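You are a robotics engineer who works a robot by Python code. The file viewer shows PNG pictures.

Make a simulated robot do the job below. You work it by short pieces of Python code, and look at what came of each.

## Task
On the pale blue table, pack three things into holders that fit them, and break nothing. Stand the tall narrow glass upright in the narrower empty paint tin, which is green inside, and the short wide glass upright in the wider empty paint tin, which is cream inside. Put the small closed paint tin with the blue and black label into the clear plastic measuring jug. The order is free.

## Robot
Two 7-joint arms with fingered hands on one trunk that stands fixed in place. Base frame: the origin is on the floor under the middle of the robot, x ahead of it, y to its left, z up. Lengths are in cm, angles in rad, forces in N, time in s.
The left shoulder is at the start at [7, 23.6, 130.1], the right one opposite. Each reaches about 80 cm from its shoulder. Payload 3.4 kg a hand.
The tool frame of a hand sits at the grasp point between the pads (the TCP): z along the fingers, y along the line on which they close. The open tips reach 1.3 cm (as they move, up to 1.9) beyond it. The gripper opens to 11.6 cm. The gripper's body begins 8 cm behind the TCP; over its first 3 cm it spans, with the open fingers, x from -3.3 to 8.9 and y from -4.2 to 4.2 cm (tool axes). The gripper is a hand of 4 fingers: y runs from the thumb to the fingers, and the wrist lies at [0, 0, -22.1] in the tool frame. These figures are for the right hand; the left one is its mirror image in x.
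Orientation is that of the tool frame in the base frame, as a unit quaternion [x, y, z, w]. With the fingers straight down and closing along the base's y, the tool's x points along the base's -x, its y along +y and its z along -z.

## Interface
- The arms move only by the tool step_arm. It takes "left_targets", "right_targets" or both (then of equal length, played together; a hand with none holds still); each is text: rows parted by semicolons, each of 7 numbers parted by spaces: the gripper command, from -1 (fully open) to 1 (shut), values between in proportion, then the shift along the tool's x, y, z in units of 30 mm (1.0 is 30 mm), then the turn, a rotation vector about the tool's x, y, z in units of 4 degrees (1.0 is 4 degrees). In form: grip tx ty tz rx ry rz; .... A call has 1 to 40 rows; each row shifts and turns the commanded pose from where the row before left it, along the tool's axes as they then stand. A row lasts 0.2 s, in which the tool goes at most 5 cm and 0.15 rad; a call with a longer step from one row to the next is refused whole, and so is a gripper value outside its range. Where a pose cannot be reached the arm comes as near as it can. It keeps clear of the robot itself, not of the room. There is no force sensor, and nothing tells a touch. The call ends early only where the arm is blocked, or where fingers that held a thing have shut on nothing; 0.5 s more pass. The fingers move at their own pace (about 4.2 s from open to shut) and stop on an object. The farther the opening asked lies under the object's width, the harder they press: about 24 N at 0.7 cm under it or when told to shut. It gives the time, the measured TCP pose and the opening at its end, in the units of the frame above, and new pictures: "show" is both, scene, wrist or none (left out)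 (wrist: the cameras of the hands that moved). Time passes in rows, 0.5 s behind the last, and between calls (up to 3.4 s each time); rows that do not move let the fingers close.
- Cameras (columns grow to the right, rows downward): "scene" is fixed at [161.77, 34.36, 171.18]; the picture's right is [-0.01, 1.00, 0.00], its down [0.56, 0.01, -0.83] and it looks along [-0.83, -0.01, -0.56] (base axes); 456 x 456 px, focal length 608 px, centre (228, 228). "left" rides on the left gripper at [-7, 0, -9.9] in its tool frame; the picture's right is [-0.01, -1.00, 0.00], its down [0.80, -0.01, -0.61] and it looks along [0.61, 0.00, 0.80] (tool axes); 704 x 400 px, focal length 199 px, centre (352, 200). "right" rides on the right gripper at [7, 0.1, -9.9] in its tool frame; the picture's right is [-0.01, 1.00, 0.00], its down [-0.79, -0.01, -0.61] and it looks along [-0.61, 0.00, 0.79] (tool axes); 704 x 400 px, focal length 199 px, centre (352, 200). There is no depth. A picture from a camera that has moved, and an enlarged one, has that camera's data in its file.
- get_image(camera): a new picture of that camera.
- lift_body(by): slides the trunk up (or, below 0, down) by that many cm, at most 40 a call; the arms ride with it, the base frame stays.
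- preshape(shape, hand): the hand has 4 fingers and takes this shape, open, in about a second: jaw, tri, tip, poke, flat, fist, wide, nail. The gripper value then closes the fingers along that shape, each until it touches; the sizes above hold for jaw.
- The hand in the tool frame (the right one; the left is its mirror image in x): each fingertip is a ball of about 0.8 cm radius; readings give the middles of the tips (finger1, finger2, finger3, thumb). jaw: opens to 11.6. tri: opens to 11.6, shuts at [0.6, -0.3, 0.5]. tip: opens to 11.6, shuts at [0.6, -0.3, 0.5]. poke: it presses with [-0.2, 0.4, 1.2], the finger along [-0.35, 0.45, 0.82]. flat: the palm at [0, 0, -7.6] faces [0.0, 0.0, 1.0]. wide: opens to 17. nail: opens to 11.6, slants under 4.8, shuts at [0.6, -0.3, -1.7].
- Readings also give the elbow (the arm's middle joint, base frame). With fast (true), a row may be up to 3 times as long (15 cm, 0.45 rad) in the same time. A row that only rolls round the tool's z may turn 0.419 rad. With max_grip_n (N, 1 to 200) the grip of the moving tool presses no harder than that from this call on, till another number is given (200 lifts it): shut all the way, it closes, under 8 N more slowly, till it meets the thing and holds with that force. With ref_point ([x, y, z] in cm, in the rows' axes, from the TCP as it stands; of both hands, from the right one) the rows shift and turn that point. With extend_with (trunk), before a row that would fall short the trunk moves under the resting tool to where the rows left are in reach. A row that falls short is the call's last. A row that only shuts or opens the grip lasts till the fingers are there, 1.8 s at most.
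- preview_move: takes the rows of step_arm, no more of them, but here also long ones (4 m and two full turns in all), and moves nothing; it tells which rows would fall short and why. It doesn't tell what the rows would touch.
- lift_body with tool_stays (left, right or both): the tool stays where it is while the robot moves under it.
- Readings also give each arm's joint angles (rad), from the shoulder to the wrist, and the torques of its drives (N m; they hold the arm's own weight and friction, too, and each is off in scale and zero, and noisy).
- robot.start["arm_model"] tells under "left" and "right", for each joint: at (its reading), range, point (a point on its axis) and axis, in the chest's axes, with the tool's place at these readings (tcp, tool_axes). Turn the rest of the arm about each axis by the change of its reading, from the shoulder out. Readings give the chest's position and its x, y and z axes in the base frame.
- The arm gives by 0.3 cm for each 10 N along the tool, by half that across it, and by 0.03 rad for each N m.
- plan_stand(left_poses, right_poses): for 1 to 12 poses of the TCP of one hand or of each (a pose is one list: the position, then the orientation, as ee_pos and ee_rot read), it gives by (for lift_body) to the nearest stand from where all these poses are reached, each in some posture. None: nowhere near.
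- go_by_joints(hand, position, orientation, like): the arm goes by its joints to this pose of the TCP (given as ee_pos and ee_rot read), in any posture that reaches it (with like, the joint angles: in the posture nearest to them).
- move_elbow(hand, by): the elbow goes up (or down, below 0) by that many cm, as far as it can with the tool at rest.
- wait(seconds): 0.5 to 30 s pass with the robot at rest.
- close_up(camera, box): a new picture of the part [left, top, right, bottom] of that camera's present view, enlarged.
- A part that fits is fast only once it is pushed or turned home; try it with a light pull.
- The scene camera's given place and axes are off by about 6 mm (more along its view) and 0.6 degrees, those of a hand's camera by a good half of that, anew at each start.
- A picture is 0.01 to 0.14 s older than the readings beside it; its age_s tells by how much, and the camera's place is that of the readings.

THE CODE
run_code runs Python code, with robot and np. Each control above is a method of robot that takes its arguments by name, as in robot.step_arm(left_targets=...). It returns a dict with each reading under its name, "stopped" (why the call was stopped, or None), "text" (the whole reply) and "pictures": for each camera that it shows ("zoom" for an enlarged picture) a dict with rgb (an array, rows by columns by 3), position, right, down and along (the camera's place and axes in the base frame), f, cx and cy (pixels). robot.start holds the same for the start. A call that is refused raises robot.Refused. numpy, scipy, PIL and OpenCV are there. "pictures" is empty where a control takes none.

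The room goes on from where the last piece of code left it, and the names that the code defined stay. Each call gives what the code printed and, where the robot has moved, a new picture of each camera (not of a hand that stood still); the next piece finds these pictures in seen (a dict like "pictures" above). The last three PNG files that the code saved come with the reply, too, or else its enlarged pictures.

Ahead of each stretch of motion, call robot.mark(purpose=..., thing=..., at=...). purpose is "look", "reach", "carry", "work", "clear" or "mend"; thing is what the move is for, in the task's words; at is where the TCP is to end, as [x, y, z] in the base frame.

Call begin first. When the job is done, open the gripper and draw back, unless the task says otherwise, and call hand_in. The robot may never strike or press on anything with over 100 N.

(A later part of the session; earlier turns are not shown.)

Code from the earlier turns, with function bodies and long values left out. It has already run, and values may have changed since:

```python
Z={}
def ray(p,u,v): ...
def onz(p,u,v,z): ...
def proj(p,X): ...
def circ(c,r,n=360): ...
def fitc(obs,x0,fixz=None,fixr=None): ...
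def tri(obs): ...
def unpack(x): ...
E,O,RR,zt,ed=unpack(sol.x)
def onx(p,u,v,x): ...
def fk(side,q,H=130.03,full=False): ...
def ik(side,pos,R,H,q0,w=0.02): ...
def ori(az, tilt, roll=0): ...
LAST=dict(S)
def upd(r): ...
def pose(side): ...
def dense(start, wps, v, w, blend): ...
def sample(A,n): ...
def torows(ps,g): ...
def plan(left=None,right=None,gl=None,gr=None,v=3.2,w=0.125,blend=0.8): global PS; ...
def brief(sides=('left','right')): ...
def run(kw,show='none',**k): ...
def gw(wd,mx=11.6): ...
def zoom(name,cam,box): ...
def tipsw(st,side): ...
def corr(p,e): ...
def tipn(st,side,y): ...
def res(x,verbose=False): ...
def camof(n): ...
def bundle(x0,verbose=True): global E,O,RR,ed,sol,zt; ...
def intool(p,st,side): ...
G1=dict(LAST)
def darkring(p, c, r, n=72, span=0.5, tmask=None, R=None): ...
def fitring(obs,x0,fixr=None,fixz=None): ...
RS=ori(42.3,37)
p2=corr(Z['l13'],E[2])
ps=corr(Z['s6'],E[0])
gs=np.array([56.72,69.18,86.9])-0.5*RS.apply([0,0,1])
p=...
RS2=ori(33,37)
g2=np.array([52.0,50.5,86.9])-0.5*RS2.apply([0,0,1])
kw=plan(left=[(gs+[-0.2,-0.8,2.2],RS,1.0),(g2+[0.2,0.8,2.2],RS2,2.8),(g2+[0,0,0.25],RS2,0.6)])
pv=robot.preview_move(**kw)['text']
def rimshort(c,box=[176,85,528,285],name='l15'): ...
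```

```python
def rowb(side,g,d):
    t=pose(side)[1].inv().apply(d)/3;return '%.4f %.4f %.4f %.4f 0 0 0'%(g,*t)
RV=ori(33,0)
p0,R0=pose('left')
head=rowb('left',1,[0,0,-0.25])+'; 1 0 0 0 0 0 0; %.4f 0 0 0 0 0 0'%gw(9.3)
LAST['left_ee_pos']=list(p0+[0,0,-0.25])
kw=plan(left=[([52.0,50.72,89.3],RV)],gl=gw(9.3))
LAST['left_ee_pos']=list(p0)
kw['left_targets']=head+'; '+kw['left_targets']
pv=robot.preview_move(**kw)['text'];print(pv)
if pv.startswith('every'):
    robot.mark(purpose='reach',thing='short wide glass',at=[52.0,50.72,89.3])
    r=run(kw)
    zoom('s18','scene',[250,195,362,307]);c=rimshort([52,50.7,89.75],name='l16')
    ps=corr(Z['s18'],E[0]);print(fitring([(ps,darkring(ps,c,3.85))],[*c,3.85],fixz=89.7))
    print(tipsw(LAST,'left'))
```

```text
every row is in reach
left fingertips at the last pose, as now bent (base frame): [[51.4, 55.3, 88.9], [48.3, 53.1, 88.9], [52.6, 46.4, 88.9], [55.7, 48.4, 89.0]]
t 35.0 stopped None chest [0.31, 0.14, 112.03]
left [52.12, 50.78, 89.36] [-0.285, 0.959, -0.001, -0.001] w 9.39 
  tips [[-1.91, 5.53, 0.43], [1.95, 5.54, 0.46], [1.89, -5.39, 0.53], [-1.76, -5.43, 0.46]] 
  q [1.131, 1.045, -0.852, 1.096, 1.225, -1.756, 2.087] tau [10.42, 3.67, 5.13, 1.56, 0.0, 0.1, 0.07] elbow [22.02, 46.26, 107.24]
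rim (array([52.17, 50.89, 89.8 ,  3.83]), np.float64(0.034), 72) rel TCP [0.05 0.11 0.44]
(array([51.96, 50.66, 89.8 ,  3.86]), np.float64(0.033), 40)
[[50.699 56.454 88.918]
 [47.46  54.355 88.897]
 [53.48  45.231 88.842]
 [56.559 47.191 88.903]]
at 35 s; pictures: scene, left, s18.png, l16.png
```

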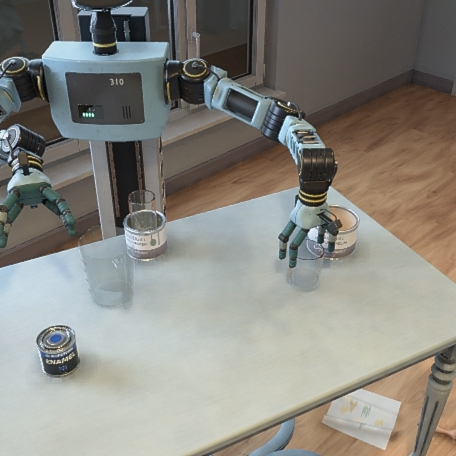

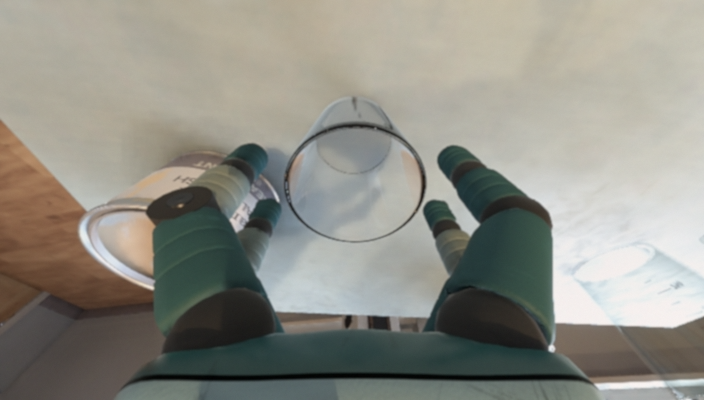

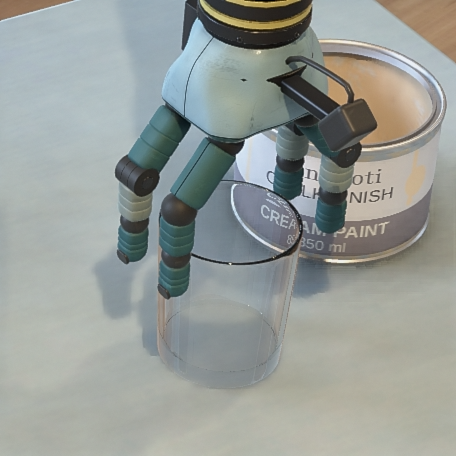

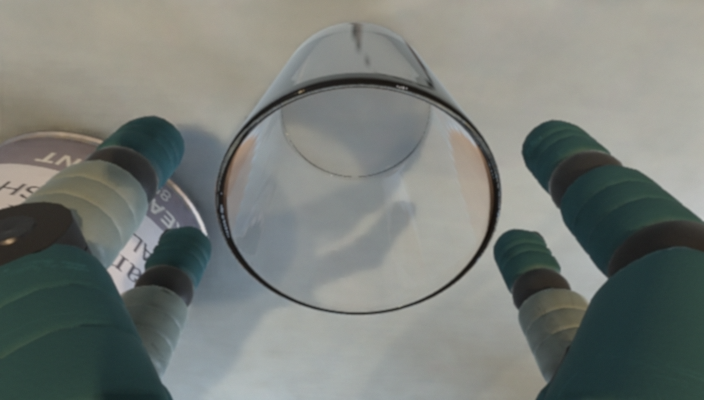

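```python
robot.mark(purpose='reach',thing='short wide glass',at=[52.1,50.8,89.25])
r=run({'left_targets':'0 0 0 0.04 0 0 0; 1 0 0 0 0 0 0'},max_grip_n=22)
c0=rimshort([52.1,50.8,89.75],name='l17');G4=dict(LAST)
robot.mark(purpose='carry',thing='short wide glass',at=[38.0,58.65,89.9])
r=run({'left_targets':'1 0 0 -0.1 0 0 0; 1 0 0 -0.2 0 0 0; 1 0 0 -0.15 0 0 0'})
c1=rimshort([52.1,50.8,91.0],name='l18');zoom('s19','scene',[250,195,362,307])
p=corr(Z['l12'],E[2])
print('c_out',fitring([(p,[(204,222),(493,222),(348,365),(246,322),(451,322)])],[38,58,89,6],fixz=89.1))
print('c_in',fitring([(p,[(223,218),(474,218),(348,95),(348,340)])],[38,58,89,6],fixz=88.8))
```

```text
t 37.3 stopped None chest [0.35, 0.16, 112.03]
left [52.06, 50.91, 89.18] [-0.285, 0.959, 0.0, -0.002] w 6.16 
  tips [[-2.0, 4.02, 0.46], [1.9, 3.96, 0.49], [1.91, -3.94, 0.43], [-1.93, -3.72, 0.41]] 
  q [1.129, 1.045, -0.853, 1.096, 1.223, -1.751, 2.087] tau [10.68, 4.43, 5.82, 2.02, 0.07, -0.01, 0.04] elbow [22.04, 46.17, 107.12]
rim (array([52.12, 50.94, 90.06,  3.83]), np.float64(0.019), 54) rel TCP [0.06 0.03 0.88]
t 38.4 stopped None chest [0.35, 0.17, 112.03]
left [52.08, 50.87, 90.64] [-0.285, 0.959, -0.001, -0.001] w 6.21 
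  tips [[-2.0, 4.02, 0.46], [1.9, 3.96, 0.49], [1.91, -3.94, 0.43], [-1.93, -3.72, 0.41]] 
  q [1.154, 1.047, -0.845, 1.105, 1.22, -1.785, 2.091] tau [11.45, 3.87, 6.12, 2.04, 0.04, -0.06, 0.04] elbow [22.31, 46.34, 107.71]
rim (array([52.02, 50.96, 91.32,  3.83]), np.float64(0.02), 54) rel TCP [-0.06  0.09  0.68]
c_out (array([37.77, 58.99, 89.11,  6.15]), np.float64(0.006), 5)
c_in (array([37.74, 59.03, 89.  ,  5.34]), np.float64(0.052), 4)
at 38 s; pictures: scene, left, l17.png, l18.png, s19.png
```

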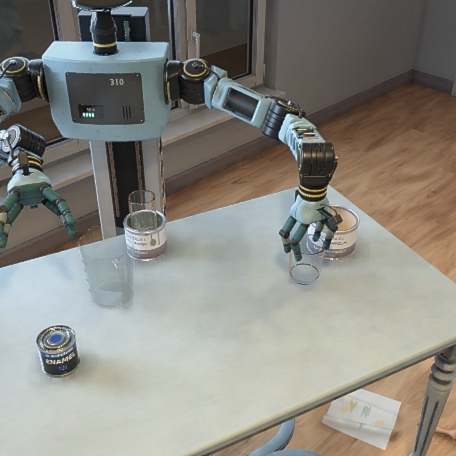

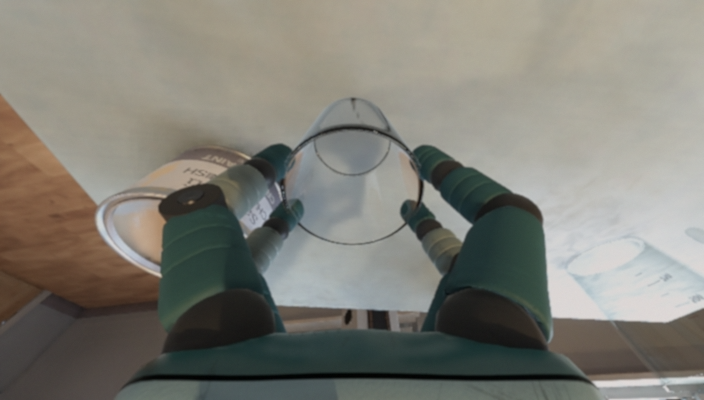

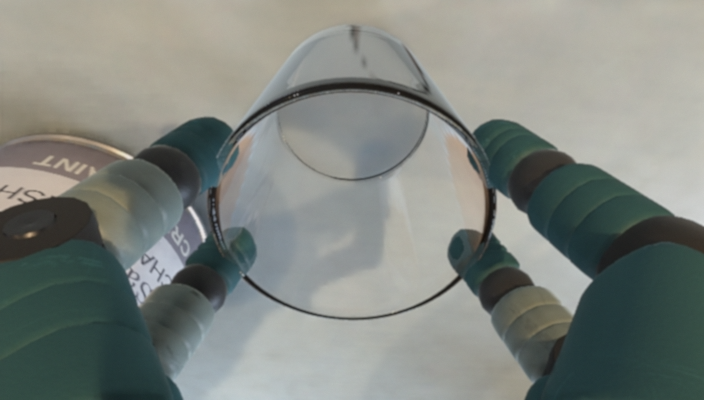

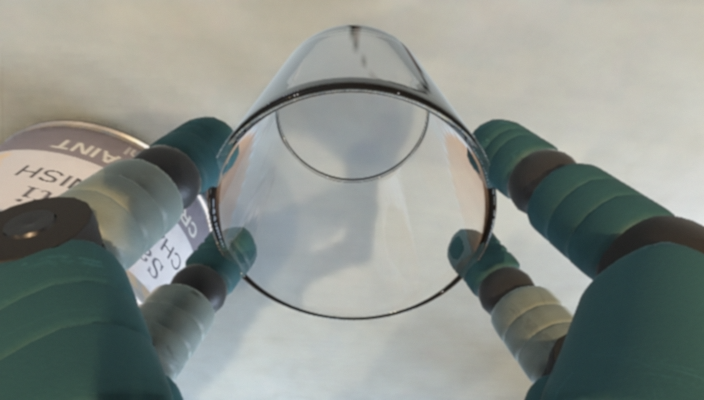

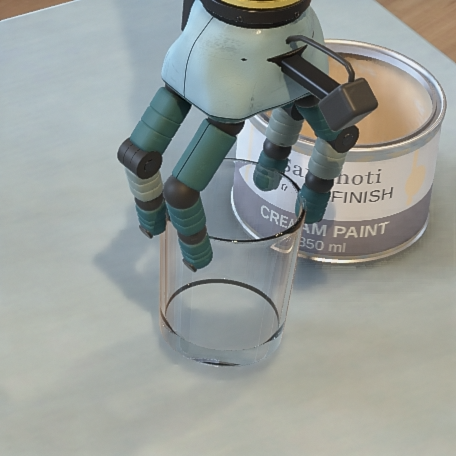

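```python
RV2=ori(45,0)
kw=plan(left=[([51.2,51.3,99.9],RV,2.4),([37.85,58.85,99.7],RV2,2.4)])
pv=robot.preview_move(**kw)['text'];print(pv)
for p_,R_ in PS['left']:print(p_,np.hypot(p_[0]-37.85,p_[1]-58.85).round(1))
if pv.startswith('every'):
    robot.mark(purpose='carry',thing='short wide glass',at=[37.85,58.85,89.9])
    r=run(kw)
    c1=rimshort([37.85,58.85,100.3],name='l19',box=[176,45,528,245]);zoom('s20','scene',[278,155,390,267]);zoom('l20','left',[264,50,440,150])
```

```text
every row is in reach
left fingertips at the last pose, as now bent (base frame): [[36.3, 62.9, 99.2], [33.7, 60.3, 99.2], [39.3, 54.6, 99.2], [41.8, 57.4, 99.3]]
[52.08 50.87 90.64] 16.3
[52.065 50.877 90.794] 16.3
[51.976 50.921 91.731] 16.2
[51.793 51.01  93.656] 16.0
[51.576 51.117 95.948] 15.8
[51.241 51.29  98.105] 15.4
[50.3   51.812 99.478] 14.3
[48.581 52.781 99.846] 12.3
[46.566 53.921 99.831] 10.0
[44.54  55.067 99.8  ] 7.7
[42.514 56.213 99.77 ] 5.4
[40.499 57.352 99.74 ] 3.0
[38.808 58.308 99.714] 1.1
[37.985 58.774 99.702] 0.2
[37.85 58.85 99.7 ] 0.0
t 41.6 stopped None chest [0.36, 0.2, 111.96]
left [37.76, 58.68, 99.75] [-0.38, 0.925, 0.0, 0.002] w 6.18 
  tips [[-2.0, 4.02, 0.46], [1.9, 3.96, 0.49], [1.91, -3.94, 0.43], [-1.93, -3.72, 0.41]] 
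  q [1.021, 1.593, -0.721, 1.433, 1.536, -1.864, 2.189] tau [6.01, 6.49, 7.39, 0.18, 0.0, -0.04, 0.0] elbow [9.07, 51.08, 113.26]
rim (array([ 37.73,  58.85, 100.38,   3.83]), np.float64(0.015), 43) rel TCP [-0.03  0.17  0.63]
at 42 s; pictures: scene, left, l19.png, s20.png, l20.png
```

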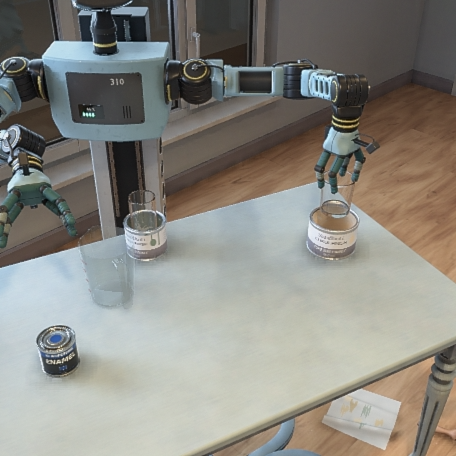

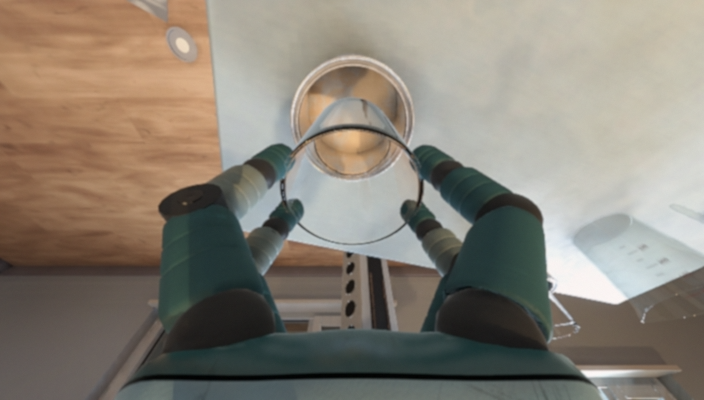

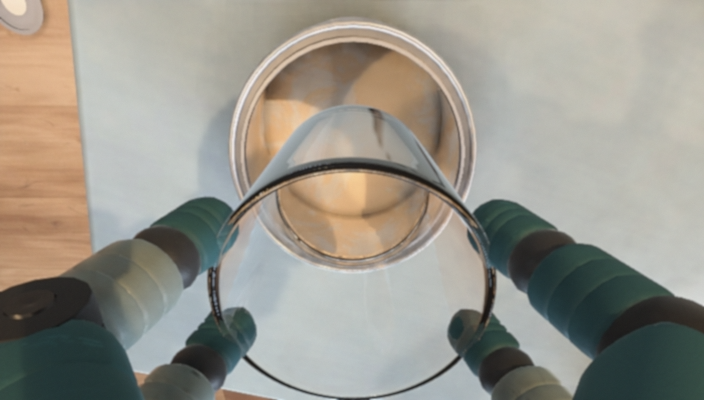

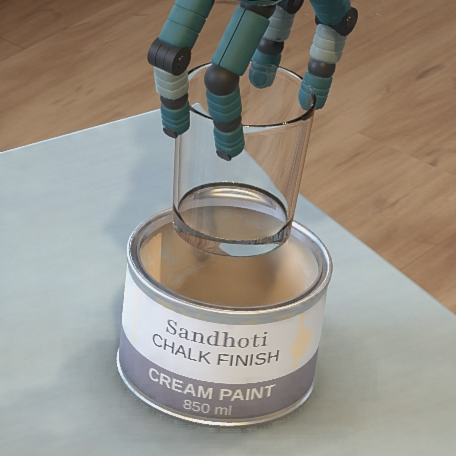

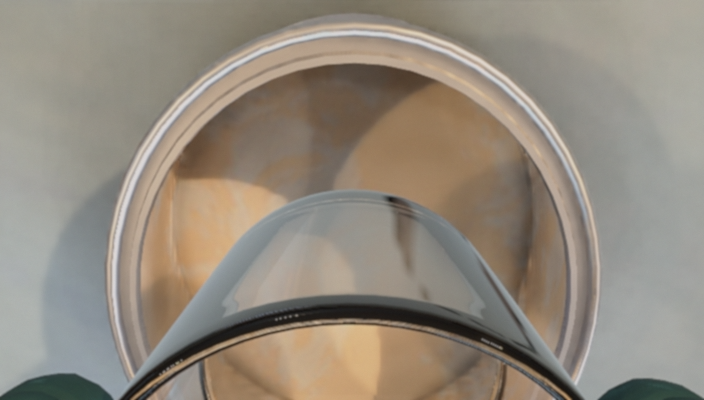

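```python
p=corr(Z['l20'],E[2]);p9=corr(Z['l19'],E[2])
o=fitring([(p,[(105,275),(601,275),(118,355),(588,360),(160,118),(545,118)]),(p9,[(352,273)])],[38,58,89,6],fixz=89.1);print(o)
print(fitring([(p,[(140,275),(565,275),(352,63),(210,121),(495,121)])],[38,58,89,6],fixz=88.8))
cc=o[0][:2]-[0,0.1]
if np.linalg.norm(cc-[37.85,58.85])<0.6:
    kw=plan(left=[([*cc,91.6],RV2,2.2),([*cc,90.25],RV2,0.5)])
    robot.mark(purpose='carry',thing='short wide glass',at=[*cc,90.0])
    r=run(kw)
    c1=rimshort([*cc,90.8],name='l21');zoom('s21','scene',[295,183,371,259]);print(tipsw(LAST,'left'))
```

```text
(array([37.83, 58.87, 88.89,  6.09]), np.float64(0.024), 7)
(array([37.83, 58.89, 89.11,  5.31]), np.float64(0.009), 5)
t 44.2 stopped None chest [0.36, 0.2, 111.96]
left [37.84, 58.9, 90.32] [-0.384, 0.924, 0.0, -0.002] w 6.18 
  tips [[-2.0, 4.02, 0.46], [1.9, 3.96, 0.49], [1.91, -3.94, 0.43], [-1.92, -3.94, 0.4]] 
  q [0.862, 1.653, -0.901, 1.475, 1.627, -1.539, 2.197] tau [5.58, 8.53, 7.49, -0.3, 0.05, 0.03, 0.04] elbow [8.26, 51.13, 113.54]
rim (array([37.75, 59.07, 90.8 ,  3.83]), np.float64(0.016), 53) rel TCP [-0.09  0.17  0.48]
[[36.4   63.153 89.859]
 [33.691 60.346 89.843]
 [39.284 54.766 89.891]
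 [41.985 57.481 89.907]]
at 44 s; pictures: scene, left, l21.png, s21.png
```

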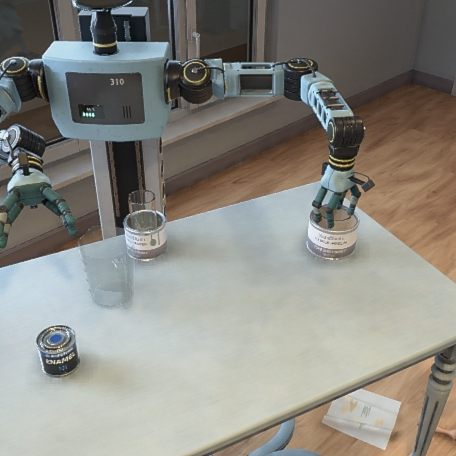

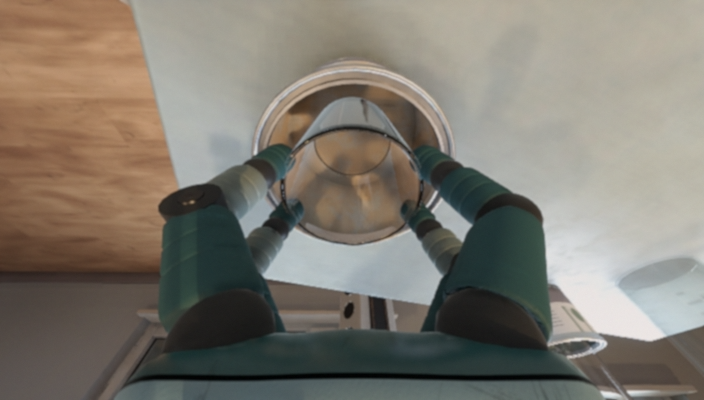

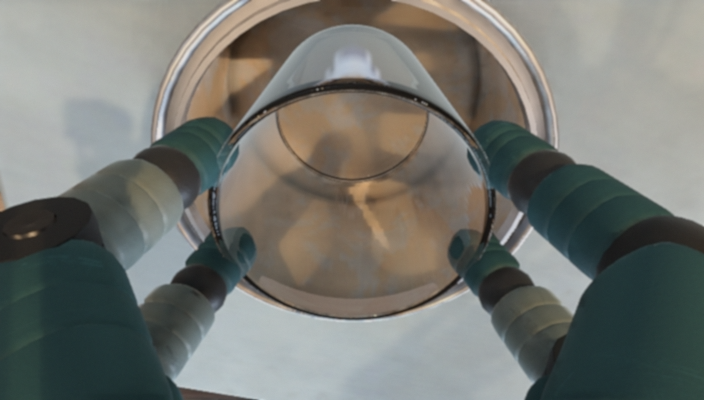

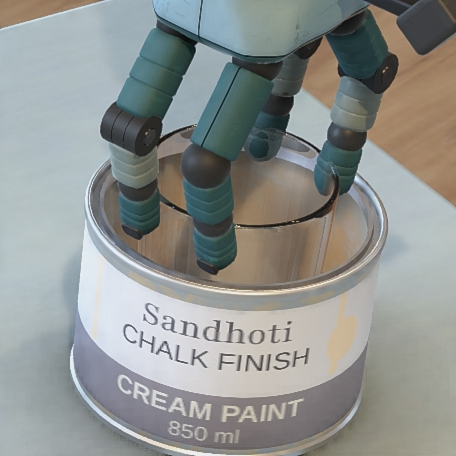

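```python
robot.mark(purpose='carry',thing='short wide glass',at=[37.85,58.85,89.8])
r=run({'left_targets':rowb('left',1,[0.03,-0.05,-0.3])+'; '+rowb('left',1,[0,0,-0.25])+'; 1 0 0 0 0 0 0; %.4f 0 0 0 0 0 0'%gw(7.5)})
c1=rimshort([*cc,90.3],name='l22');zoom('s22','scene',[295,183,371,259]);print(tipsw(LAST,'left'))
p=corr(Z['r10'],E[1])
print('enamel',fitring([(p,[(220,158),(488,155),(355,43),(355,266),(262,77),(448,77)])],[78.8,0,87.6,3.7],fixr=3.72))
ps=corr(Z['s8'],E[0]);pr=corr(Z['r6'],E[1])
print('spout',tri([(ps,(165,31)),(pr,(232,94))]),'handle root',tri([(ps,(279,195)),(pr,(356,345))]),'handle end',tri([(ps,(335,441)),(pr,(367,287))]))
p=corr(Z['s11'],E[0])
for nm,uv in dict(k=(134,224),d=(161,263),t=(175,290),k2=(309,229),d2=(288,265),t2=(276,291)).items():print(nm,onx(p,*uv,37.24)-G1['left_ee_pos'])
```

```text
t 50.4 stopped None chest [0.33, 0.18, 111.96]
left [37.97, 58.79, 89.7] [-0.384, 0.923, -0.001, 0.0] w 6.68 
  tips [[-2.0, 4.02, 0.46], [1.88, 4.12, 0.52], [1.86, -4.26, 0.44], [-1.84, -4.09, 0.46]] 
  q [0.853, 1.653, -0.909, 1.475, 1.63, -1.52, 2.197] tau [5.0, 7.39, 6.97, -0.5, 0.03, -0.1, 0.05] elbow [8.4, 51.22, 113.36]
rim (array([37.94, 58.92, 90.36,  3.83]), np.float64(0.016), 52) rel TCP [-0.03  0.13  0.66]
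[[36.529 63.041 89.231]
 [33.723 60.36  89.174]
 [39.681 54.467 89.269]
 [42.168 57.211 89.246]]
enamel (array([79.27,  0.08, 87.39,  3.7 ]), np.float64(0.038), 6)
spout (array([51.32,  3.62, 95.08]), [np.float64(0.72), np.float64(0.72)]) handle root (array([62.32,  9.82, 94.26]), [np.float64(0.04), np.float64(0.04)]) handle end (array([65.4 , 11.78, 83.32]), [np.float64(0.19), np.float64(0.19)])
k [ 1.9   -5.351  3.985]
d [ 1.9   -3.801  1.321]
t [ 1.9   -2.99  -0.558]
k2 [1.9   4.93  3.757]
d2 [1.9   3.735 1.267]
t2 [ 1.9    3.045 -0.559]
at 51 s; pictures: scene, left, l22.png, s22.png
```

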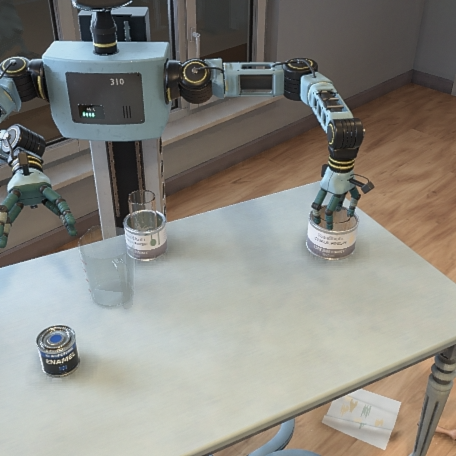

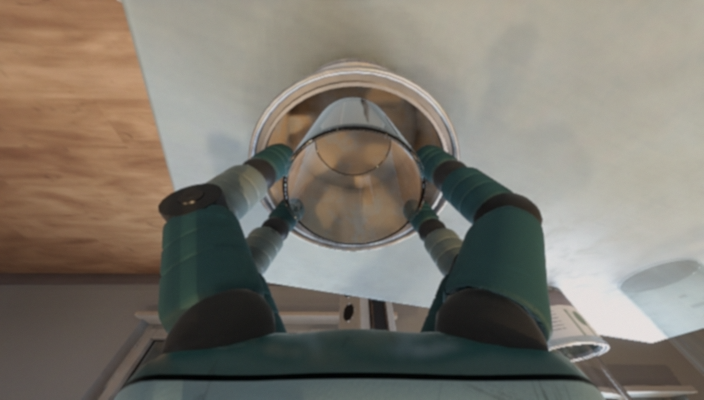

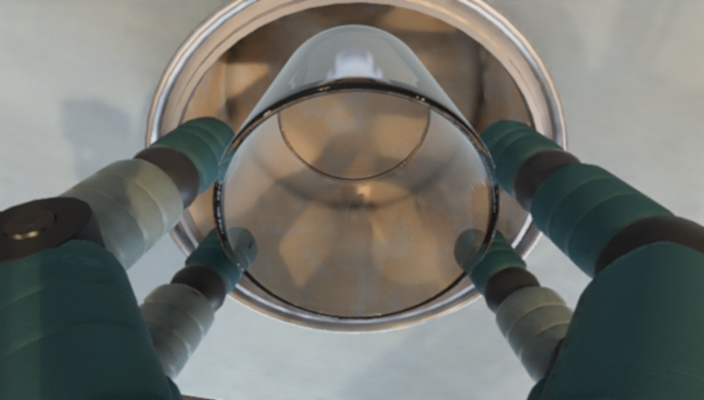

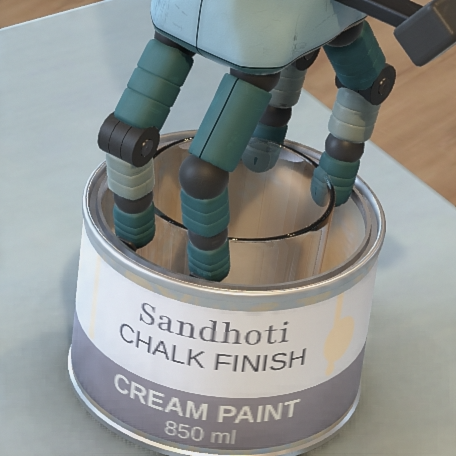

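```python
robot.mark(purpose='clear',thing='short wide glass',at=[37.9,58.8,90.2])
g=gw(7.5)
r=run({'left_targets':'; '.join(['%.4f 0 0 -0.055 0 0 0'%g]*3)})
c1=rimshort([*cc,90.3],name='l23');zoom('s23','scene',[295,183,371,259]);print(tipsw(LAST,'left'))
```

```text
t 52.3 stopped None chest [0.35, 0.21, 111.96]
left [38.0, 58.74, 90.08] [-0.384, 0.923, 0.0, -0.002] w 6.67 
  tips [[-2.0, 4.02, 0.46], [1.88, 4.12, 0.52], [1.86, -4.26, 0.44], [-1.84, -4.09, 0.46]] 
  q [0.857, 1.656, -0.904, 1.485, 1.628, -1.532, 2.204] tau [6.0, 8.62, 7.9, -0.47, 0.05, -0.08, 0.02] elbow [8.34, 50.99, 113.35]
rim (array([37.88, 58.81, 90.53,  3.83]), np.float64(0.013), 54) rel TCP [-0.12  0.07  0.45]
[[36.557 62.992 89.619]
 [33.751 60.31  89.573]
 [39.709 54.417 89.64 ]
 [42.196 57.161 89.607]]
at 53 s; pictures: scene, left, l23.png, s23.png
```

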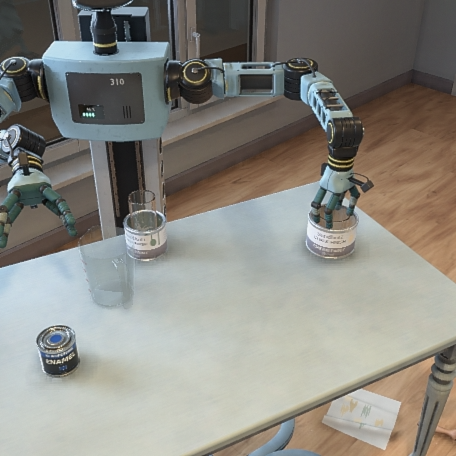

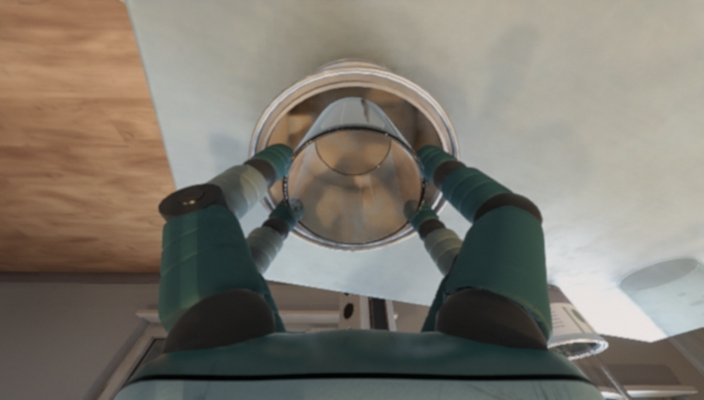

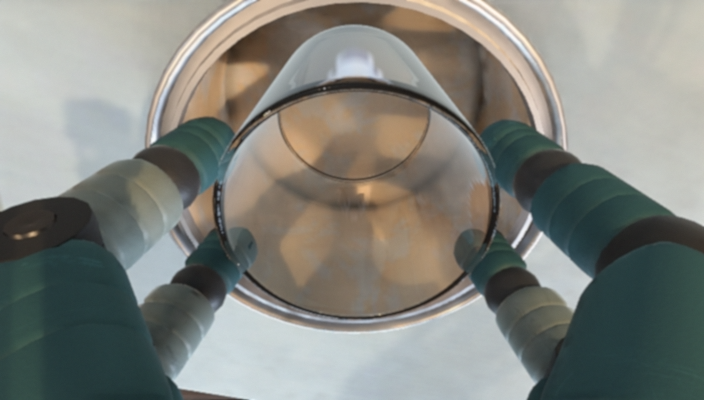

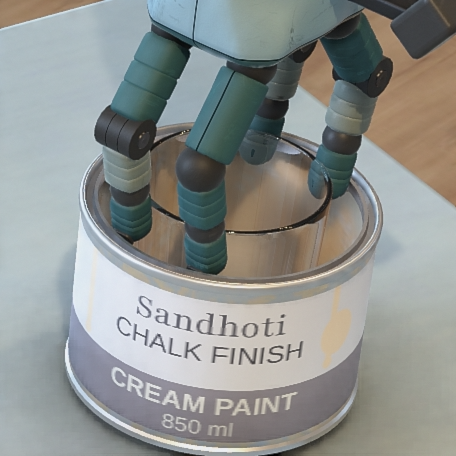

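```python
robot.mark(purpose='mend',thing='short wide glass',at=[37.95,58.8,90.3])
g=gw(7.5);g2_=gw(6.2)
rows=['%.4f 0 0 0.07 0 0 0'%g]*2+['%.4f 0 0 0 0 0 0'%g]+['%.4f 0 0 0 0 0 0'%g2_]*3+['%.4f 0 0 -0.07 0 0 0'%g2_]*3
r=run({'left_targets':'; '.join(rows)},max_grip_n=1.5)
c1=rimshort([*cc,90.3],name='l24');zoom('s24','scene',[295,183,371,259]);print(tipsw(LAST,'left'))
```

```text
t 56.0 stopped None chest [0.36, 0.22, 111.96]
left [37.8, 58.79, 90.4] [-0.384, 0.923, 0.0, -0.002] w 6.59 
  tips [[-2.0, 4.02, 0.46], [1.93, 3.95, 0.49], [1.86, -4.26, 0.44], [-1.84, -4.09, 0.46]] 
  q [0.86, 1.655, -0.895, 1.48, 1.627, -1.545, 2.201] tau [6.01, 8.03, 7.96, -0.66, -0.01, -0.06, 0.02] elbow [8.34, 50.99, 113.35]
rim (array([37.78, 58.82, 90.92,  3.83]), np.float64(0.016), 54) rel TCP [-0.02  0.03  0.52]
[[36.357 63.042 89.939]
 [33.636 60.205 89.923]
 [39.509 54.467 89.96 ]
 [41.996 57.211 89.927]]
at 56 s; pictures: scene, left, l24.png, s24.png
```

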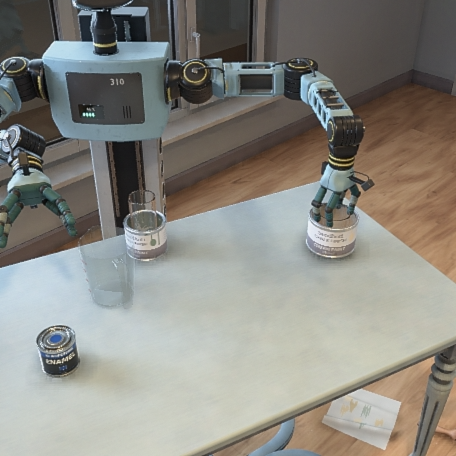

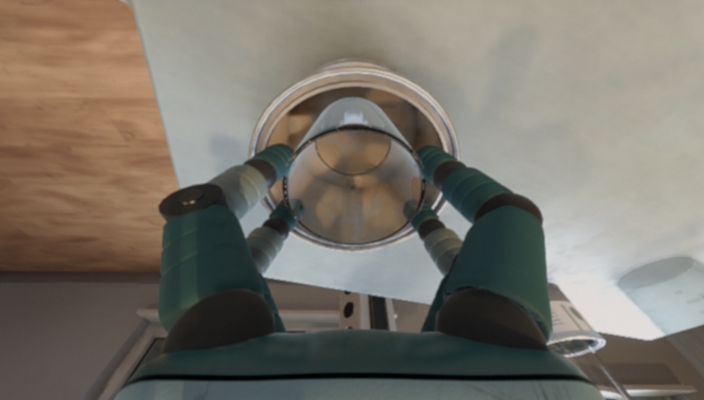

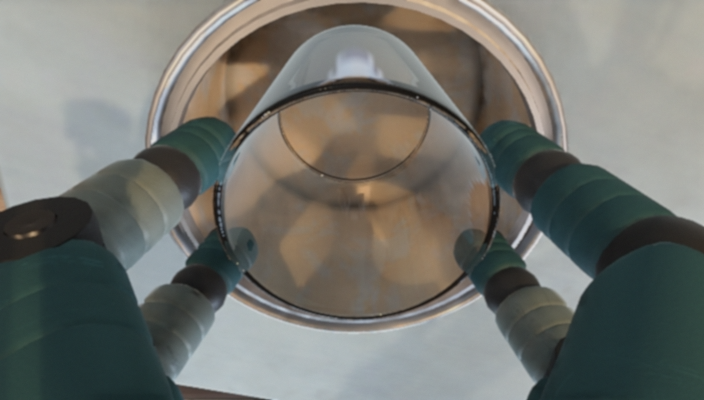

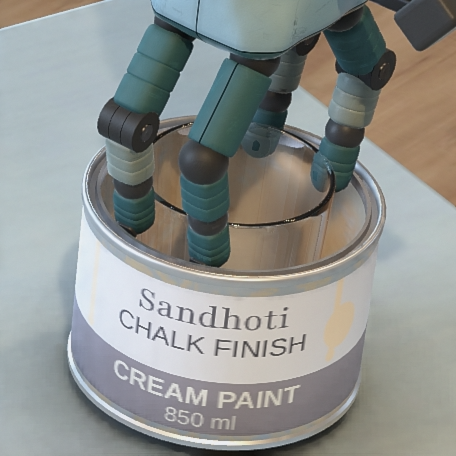

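```python
robot.mark(purpose='mend',thing='short wide glass',at=[37.85,58.8,90.25])
g2_=gw(6.2)
r=run({'left_targets':'; '.join(['%.4f 0 0 0.105 0 0 0'%g2_]*2)})
r=run({'left_targets':'1 0 0 0 0 0 0; 1 0 0 0 0 0 0; 1 0 0 -0.085 0 0 0; 1 0 0 -0.085 0 0 0'},max_grip_n=22)
c1=rimshort([*cc,90.8],name='l25');zoom('s25','scene',[295,183,371,259]);print(tipsw(LAST,'left'))
```

```text
t 56.8 stopped None chest [0.36, 0.22, 111.96]
left [37.91, 58.84, 89.8] [-0.384, 0.923, 0.0, -0.001] w 6.59 
  tips [[-2.0, 4.02, 0.46], [1.93, 3.95, 0.49], [1.86, -4.26, 0.44], [-1.84, -4.09, 0.46]] 
  q [0.852, 1.656, -0.906, 1.48, 1.63, -1.525, 2.201] tau [5.23, 8.99, 7.62, -0.23, 0.08, 0.05, 0.06] elbow [8.34, 50.99, 113.35]
t 58.6 stopped None chest [0.35, 0.2, 111.96]
left [38.02, 58.69, 90.34] [-0.384, 0.923, 0.0, -0.002] w 6.22 
  tips [[-1.92, 3.92, 0.48], [1.88, 3.89, 0.6], [1.88, -4.02, 0.45], [-1.93, -3.96, 0.42]] 
  q [0.857, 1.655, -0.895, 1.48, 1.628, -1.539, 2.203] tau [5.59, 7.95, 7.76, -0.65, -0.03, -0.08, 0.01] elbow [8.34, 50.99, 113.35]
rim (array([37.81, 58.82, 90.91,  3.83]), np.float64(0.012), 50) rel TCP [-0.21  0.13  0.57]
[[36.591 62.814 89.859]
 [33.933 60.098 89.753]
 [39.545 54.522 89.891]
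 [42.188 57.267 89.907]]
at 59 s; pictures: scene, left, l25.png, s25.png
```

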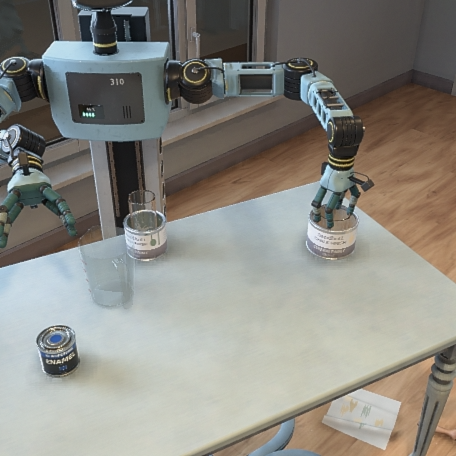

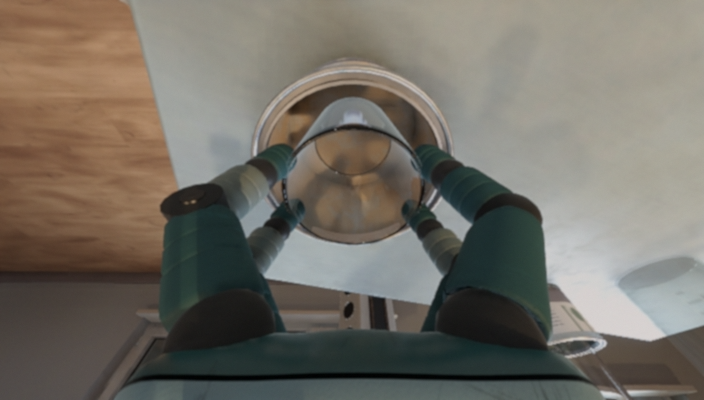

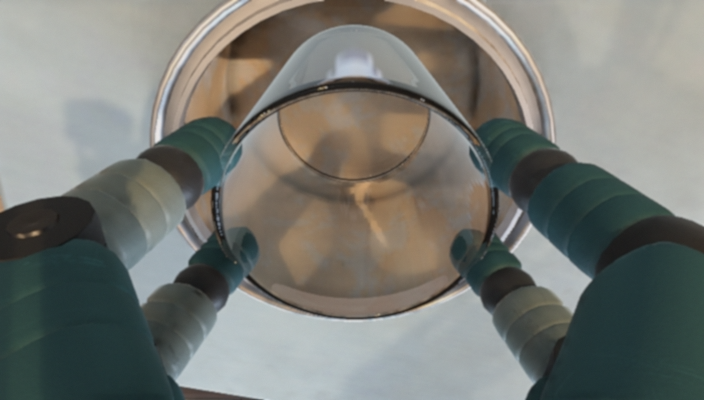

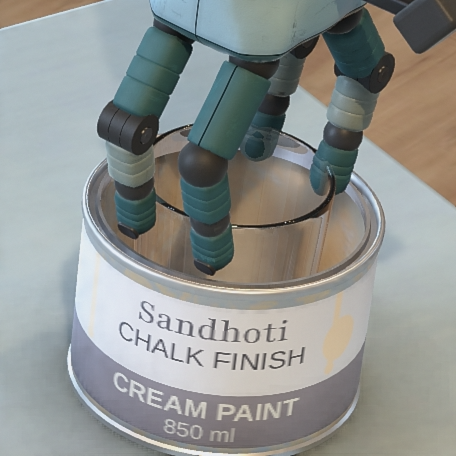

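```python
robot.mark(purpose='clear',thing='short wide glass',at=[37.9,58.8,90.3])
r=run({'left_targets':'%.4f 0 0 0.025 0 0 0; %.4f 0 0 0 0 0 0; %.4f 0 0 0 0 0 0'%(gw(6.6),gw(6.6),gw(7.2))})
c1=rimshort([*cc,90.3],name='l26');zoom('s26','scene',[295,183,371,259]);print(tipsw(LAST,'left'))
```

```text
t 60.0 stopped None chest [0.31, 0.17, 111.97]
left [38.01, 58.8, 90.23] [-0.384, 0.923, 0.0, -0.001] w 6.99 
  tips [[-1.89, 4.15, 0.46], [1.87, 4.27, 0.5], [1.92, -4.45, 0.48], [-1.94, -4.32, 0.56]] 
  q [0.857, 1.653, -0.897, 1.477, 1.627, -1.538, 2.201] tau [4.68, 6.99, 6.57, -0.27, 0.19, 0.08, 0.03] elbow [8.25, 51.04, 113.17]
rim (array([37.9 , 58.89, 90.2 ,  3.83]), np.float64(0.021), 60) rel TCP [-0.11  0.09 -0.03]
[[36.398 63.066 89.77 ]
 [33.662 60.483 89.737]
 [39.812 54.301 89.75 ]
 [42.441 57.13  89.663]]
at 60 s; pictures: scene, left, l26.png, s26.png
```

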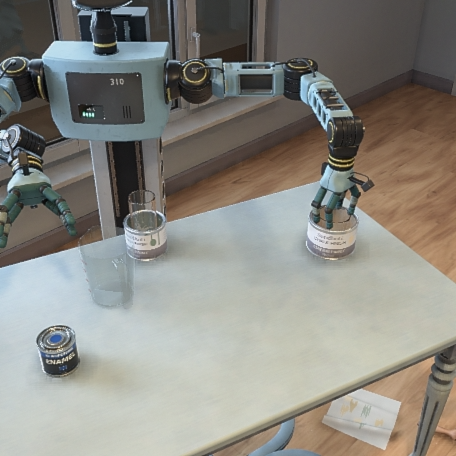

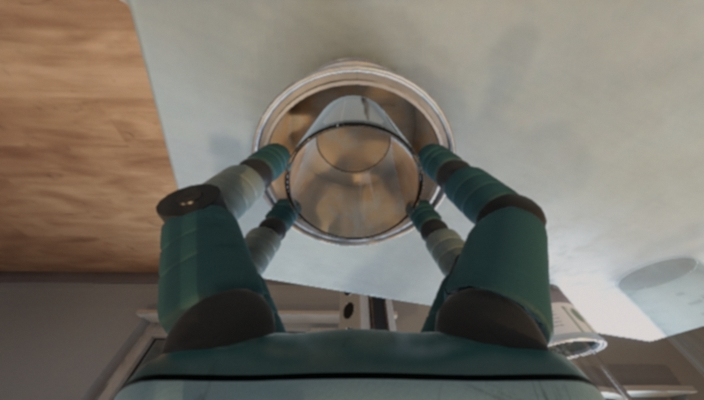

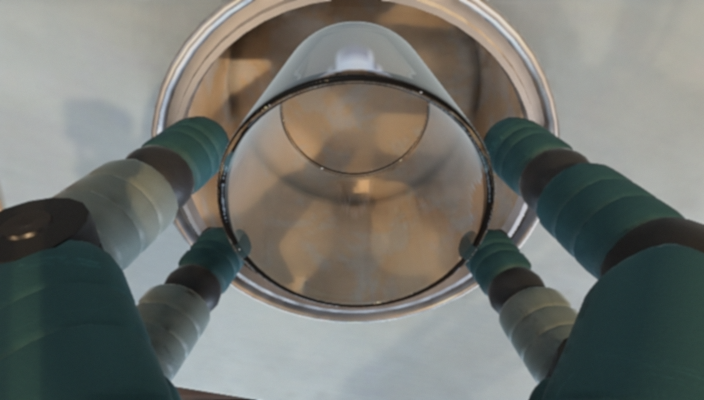

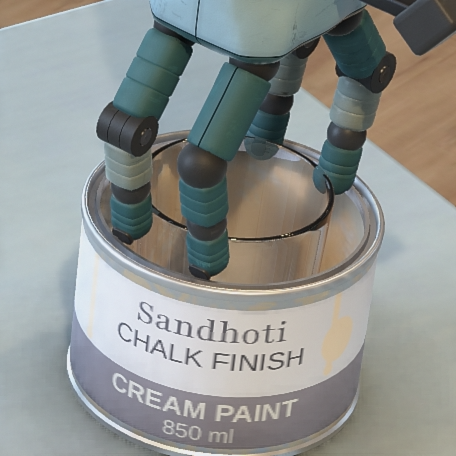

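```python
for th in(68,70,72,75,78,82):
    R_=ori(18.2,th,180);g_=np.array([79.1,0.1,84.3])-0.5*R_.apply([0,0,1])
    r=robot.plan_stand(right_poses=[[*g_,*R_.as_quat()]]);w_=g_-22.1*R_.apply([0,0,1])
    print(th,r['text'][:60],[np.linalg.norm(w_-[6.95,-23.6,H]).round(1) for H in(102,99,96,92)])
kw=plan(left=[([38.0,58.8,91.6],RV2,0.6),([38.2,58.4,95],RV2,2.5),([49,34,104],ori(0,0))],gl=lambda t:gw(7.2+2.6*np.clip((t-.35)/.5,0,1)))
print(robot.preview_move(**kw)['text'])
pr=corr(Z['R'],E[1]);print([onz(pr,u,v,zt) for u,v in((200.5,127),(336,264))])
```

```text
68 by: -20.0 [np.float64(55.8), np.float64(55.3), np.float64(55.1), np.float64(55.0)]
70 by: -20.0 [np.float64(55.6), np.float64(55.1), np.float64(54.8), np.float64(54.7)]
72 by: -20.0 [np.float64(55.5), np.float64(55.0), np.float64(54.7), np.float64(54.5)]
75 by: -20.0 [np.float64(55.4), np.float64(54.8), np.float64(54.4), np.float64(54.1)]
78 by: -20.0 [np.float64(55.4), np.float64(54.8), np.float64(54.3), np.float64(53.9)]
82 by: -20.0 [np.float64(55.5), np.float64(54.8), np.float64(54.2), np.float64(53.8)]
every row is in reach
left fingertips at the last pose, as now bent (base frame): [[50.8, 38.2, 103.4], [47.0, 38.3, 103.4], [47.0, 29.6, 103.4], [50.8, 29.7, 103.4]]
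[array([ 55.566, -35.624,  80.569]), array([115.002,  -4.55 ,  80.569])]
at 60 s; pictures: scene
```

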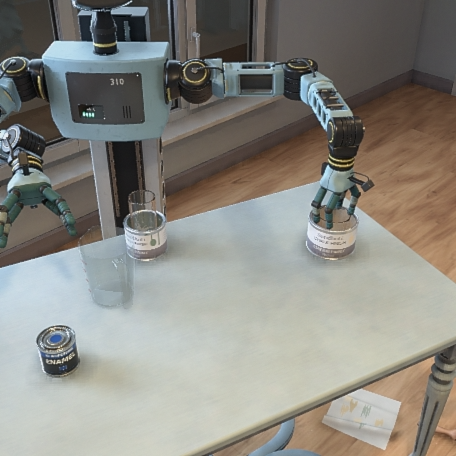

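```python
robot.mark(purpose='clear',thing='short wide glass',at=[49,34,104])
r=run(kw)
zoom('s27','scene',[295,190,371,266])
```

```text
t 63.7 stopped None chest [0.31, 0.01, 111.89]
left [48.93, 34.02, 104.0] [0.0, 1.0, 0.001, 0.002] w 9.98 
  tips [[-1.87, 5.72, 0.45], [1.94, 5.73, 0.54], [1.93, -5.62, 0.55], [-1.81, -5.63, 0.51]] 
  q [1.613, 1.028, -1.178, 1.562, 1.585, -1.997, 2.114] tau [10.08, 0.15, 5.97, 0.36, 0.1, 0.06, 0.09] elbow [23.2, 45.76, 113.52]
at 64 s; pictures: scene, left, s27.png
```

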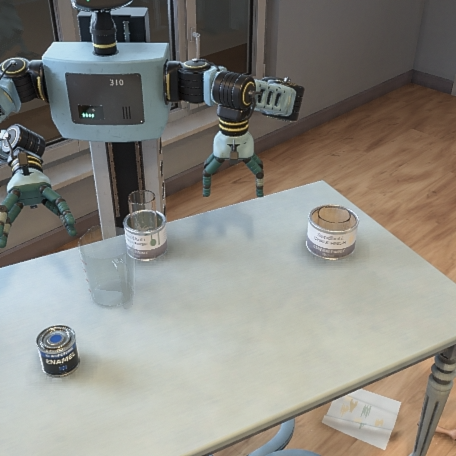

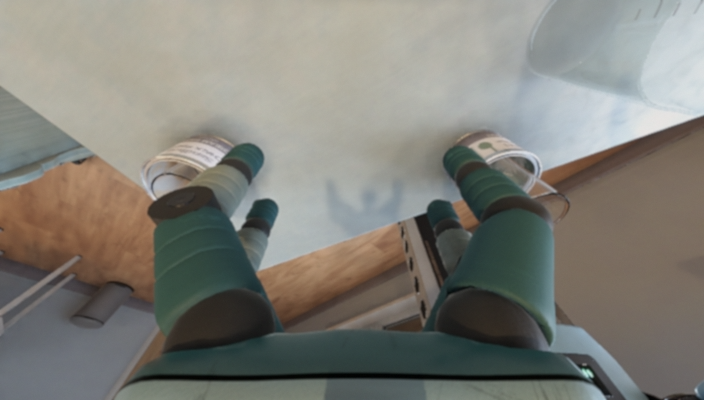

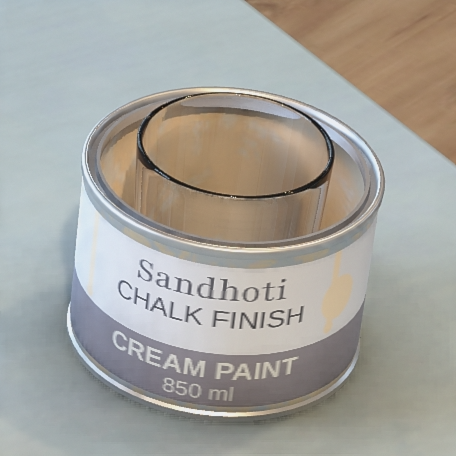

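```python
robot.mark(purpose='reach',thing='small closed paint tin',at=[78.7,0,84.5])
r=upd(robot.lift_body(by=-14));brief()
zoom('r11','right',[264,85,440,185]);zoom('s28','scene',[0,190,200,390])
```

```text
t 66.0 stopped None chest [0.34, 0.05, 98.01]
left [48.97, 33.92, 90.11] [0.0, 1.0, 0.0, 0.002] w 9.98 
  tips [[-1.87, 5.72, 0.45], [1.94, 5.73, 0.54], [1.93, -5.62, 0.55], [-1.81, -5.63, 0.51]] 
  q [1.604, 1.025, -1.169, 1.562, 1.58, -1.998, 2.114] tau [9.36, 0.34, 5.82, 0.35, 0.0, 0.09, 0.03] elbow [23.42, 46.01, 99.66]
right [68.36, -3.17, 91.56] [0.817, 0.135, 0.553, -0.089] w 11.55 
  tips [[1.92, 6.67, 0.54], [-1.94, 6.57, 0.4], [-1.93, -6.58, 0.54], [1.86, -6.6, 0.53]] 
  q [1.236, 0.466, -1.086, 1.632, 0.464, -1.0, 2.398] tau [13.38, -0.89, 3.96, 2.87, -0.37, 0.4, 0.1] elbow [31.68, -33.56, 90.74]
at 66 s; pictures: scene, right, left, r11.png, s28.png
```

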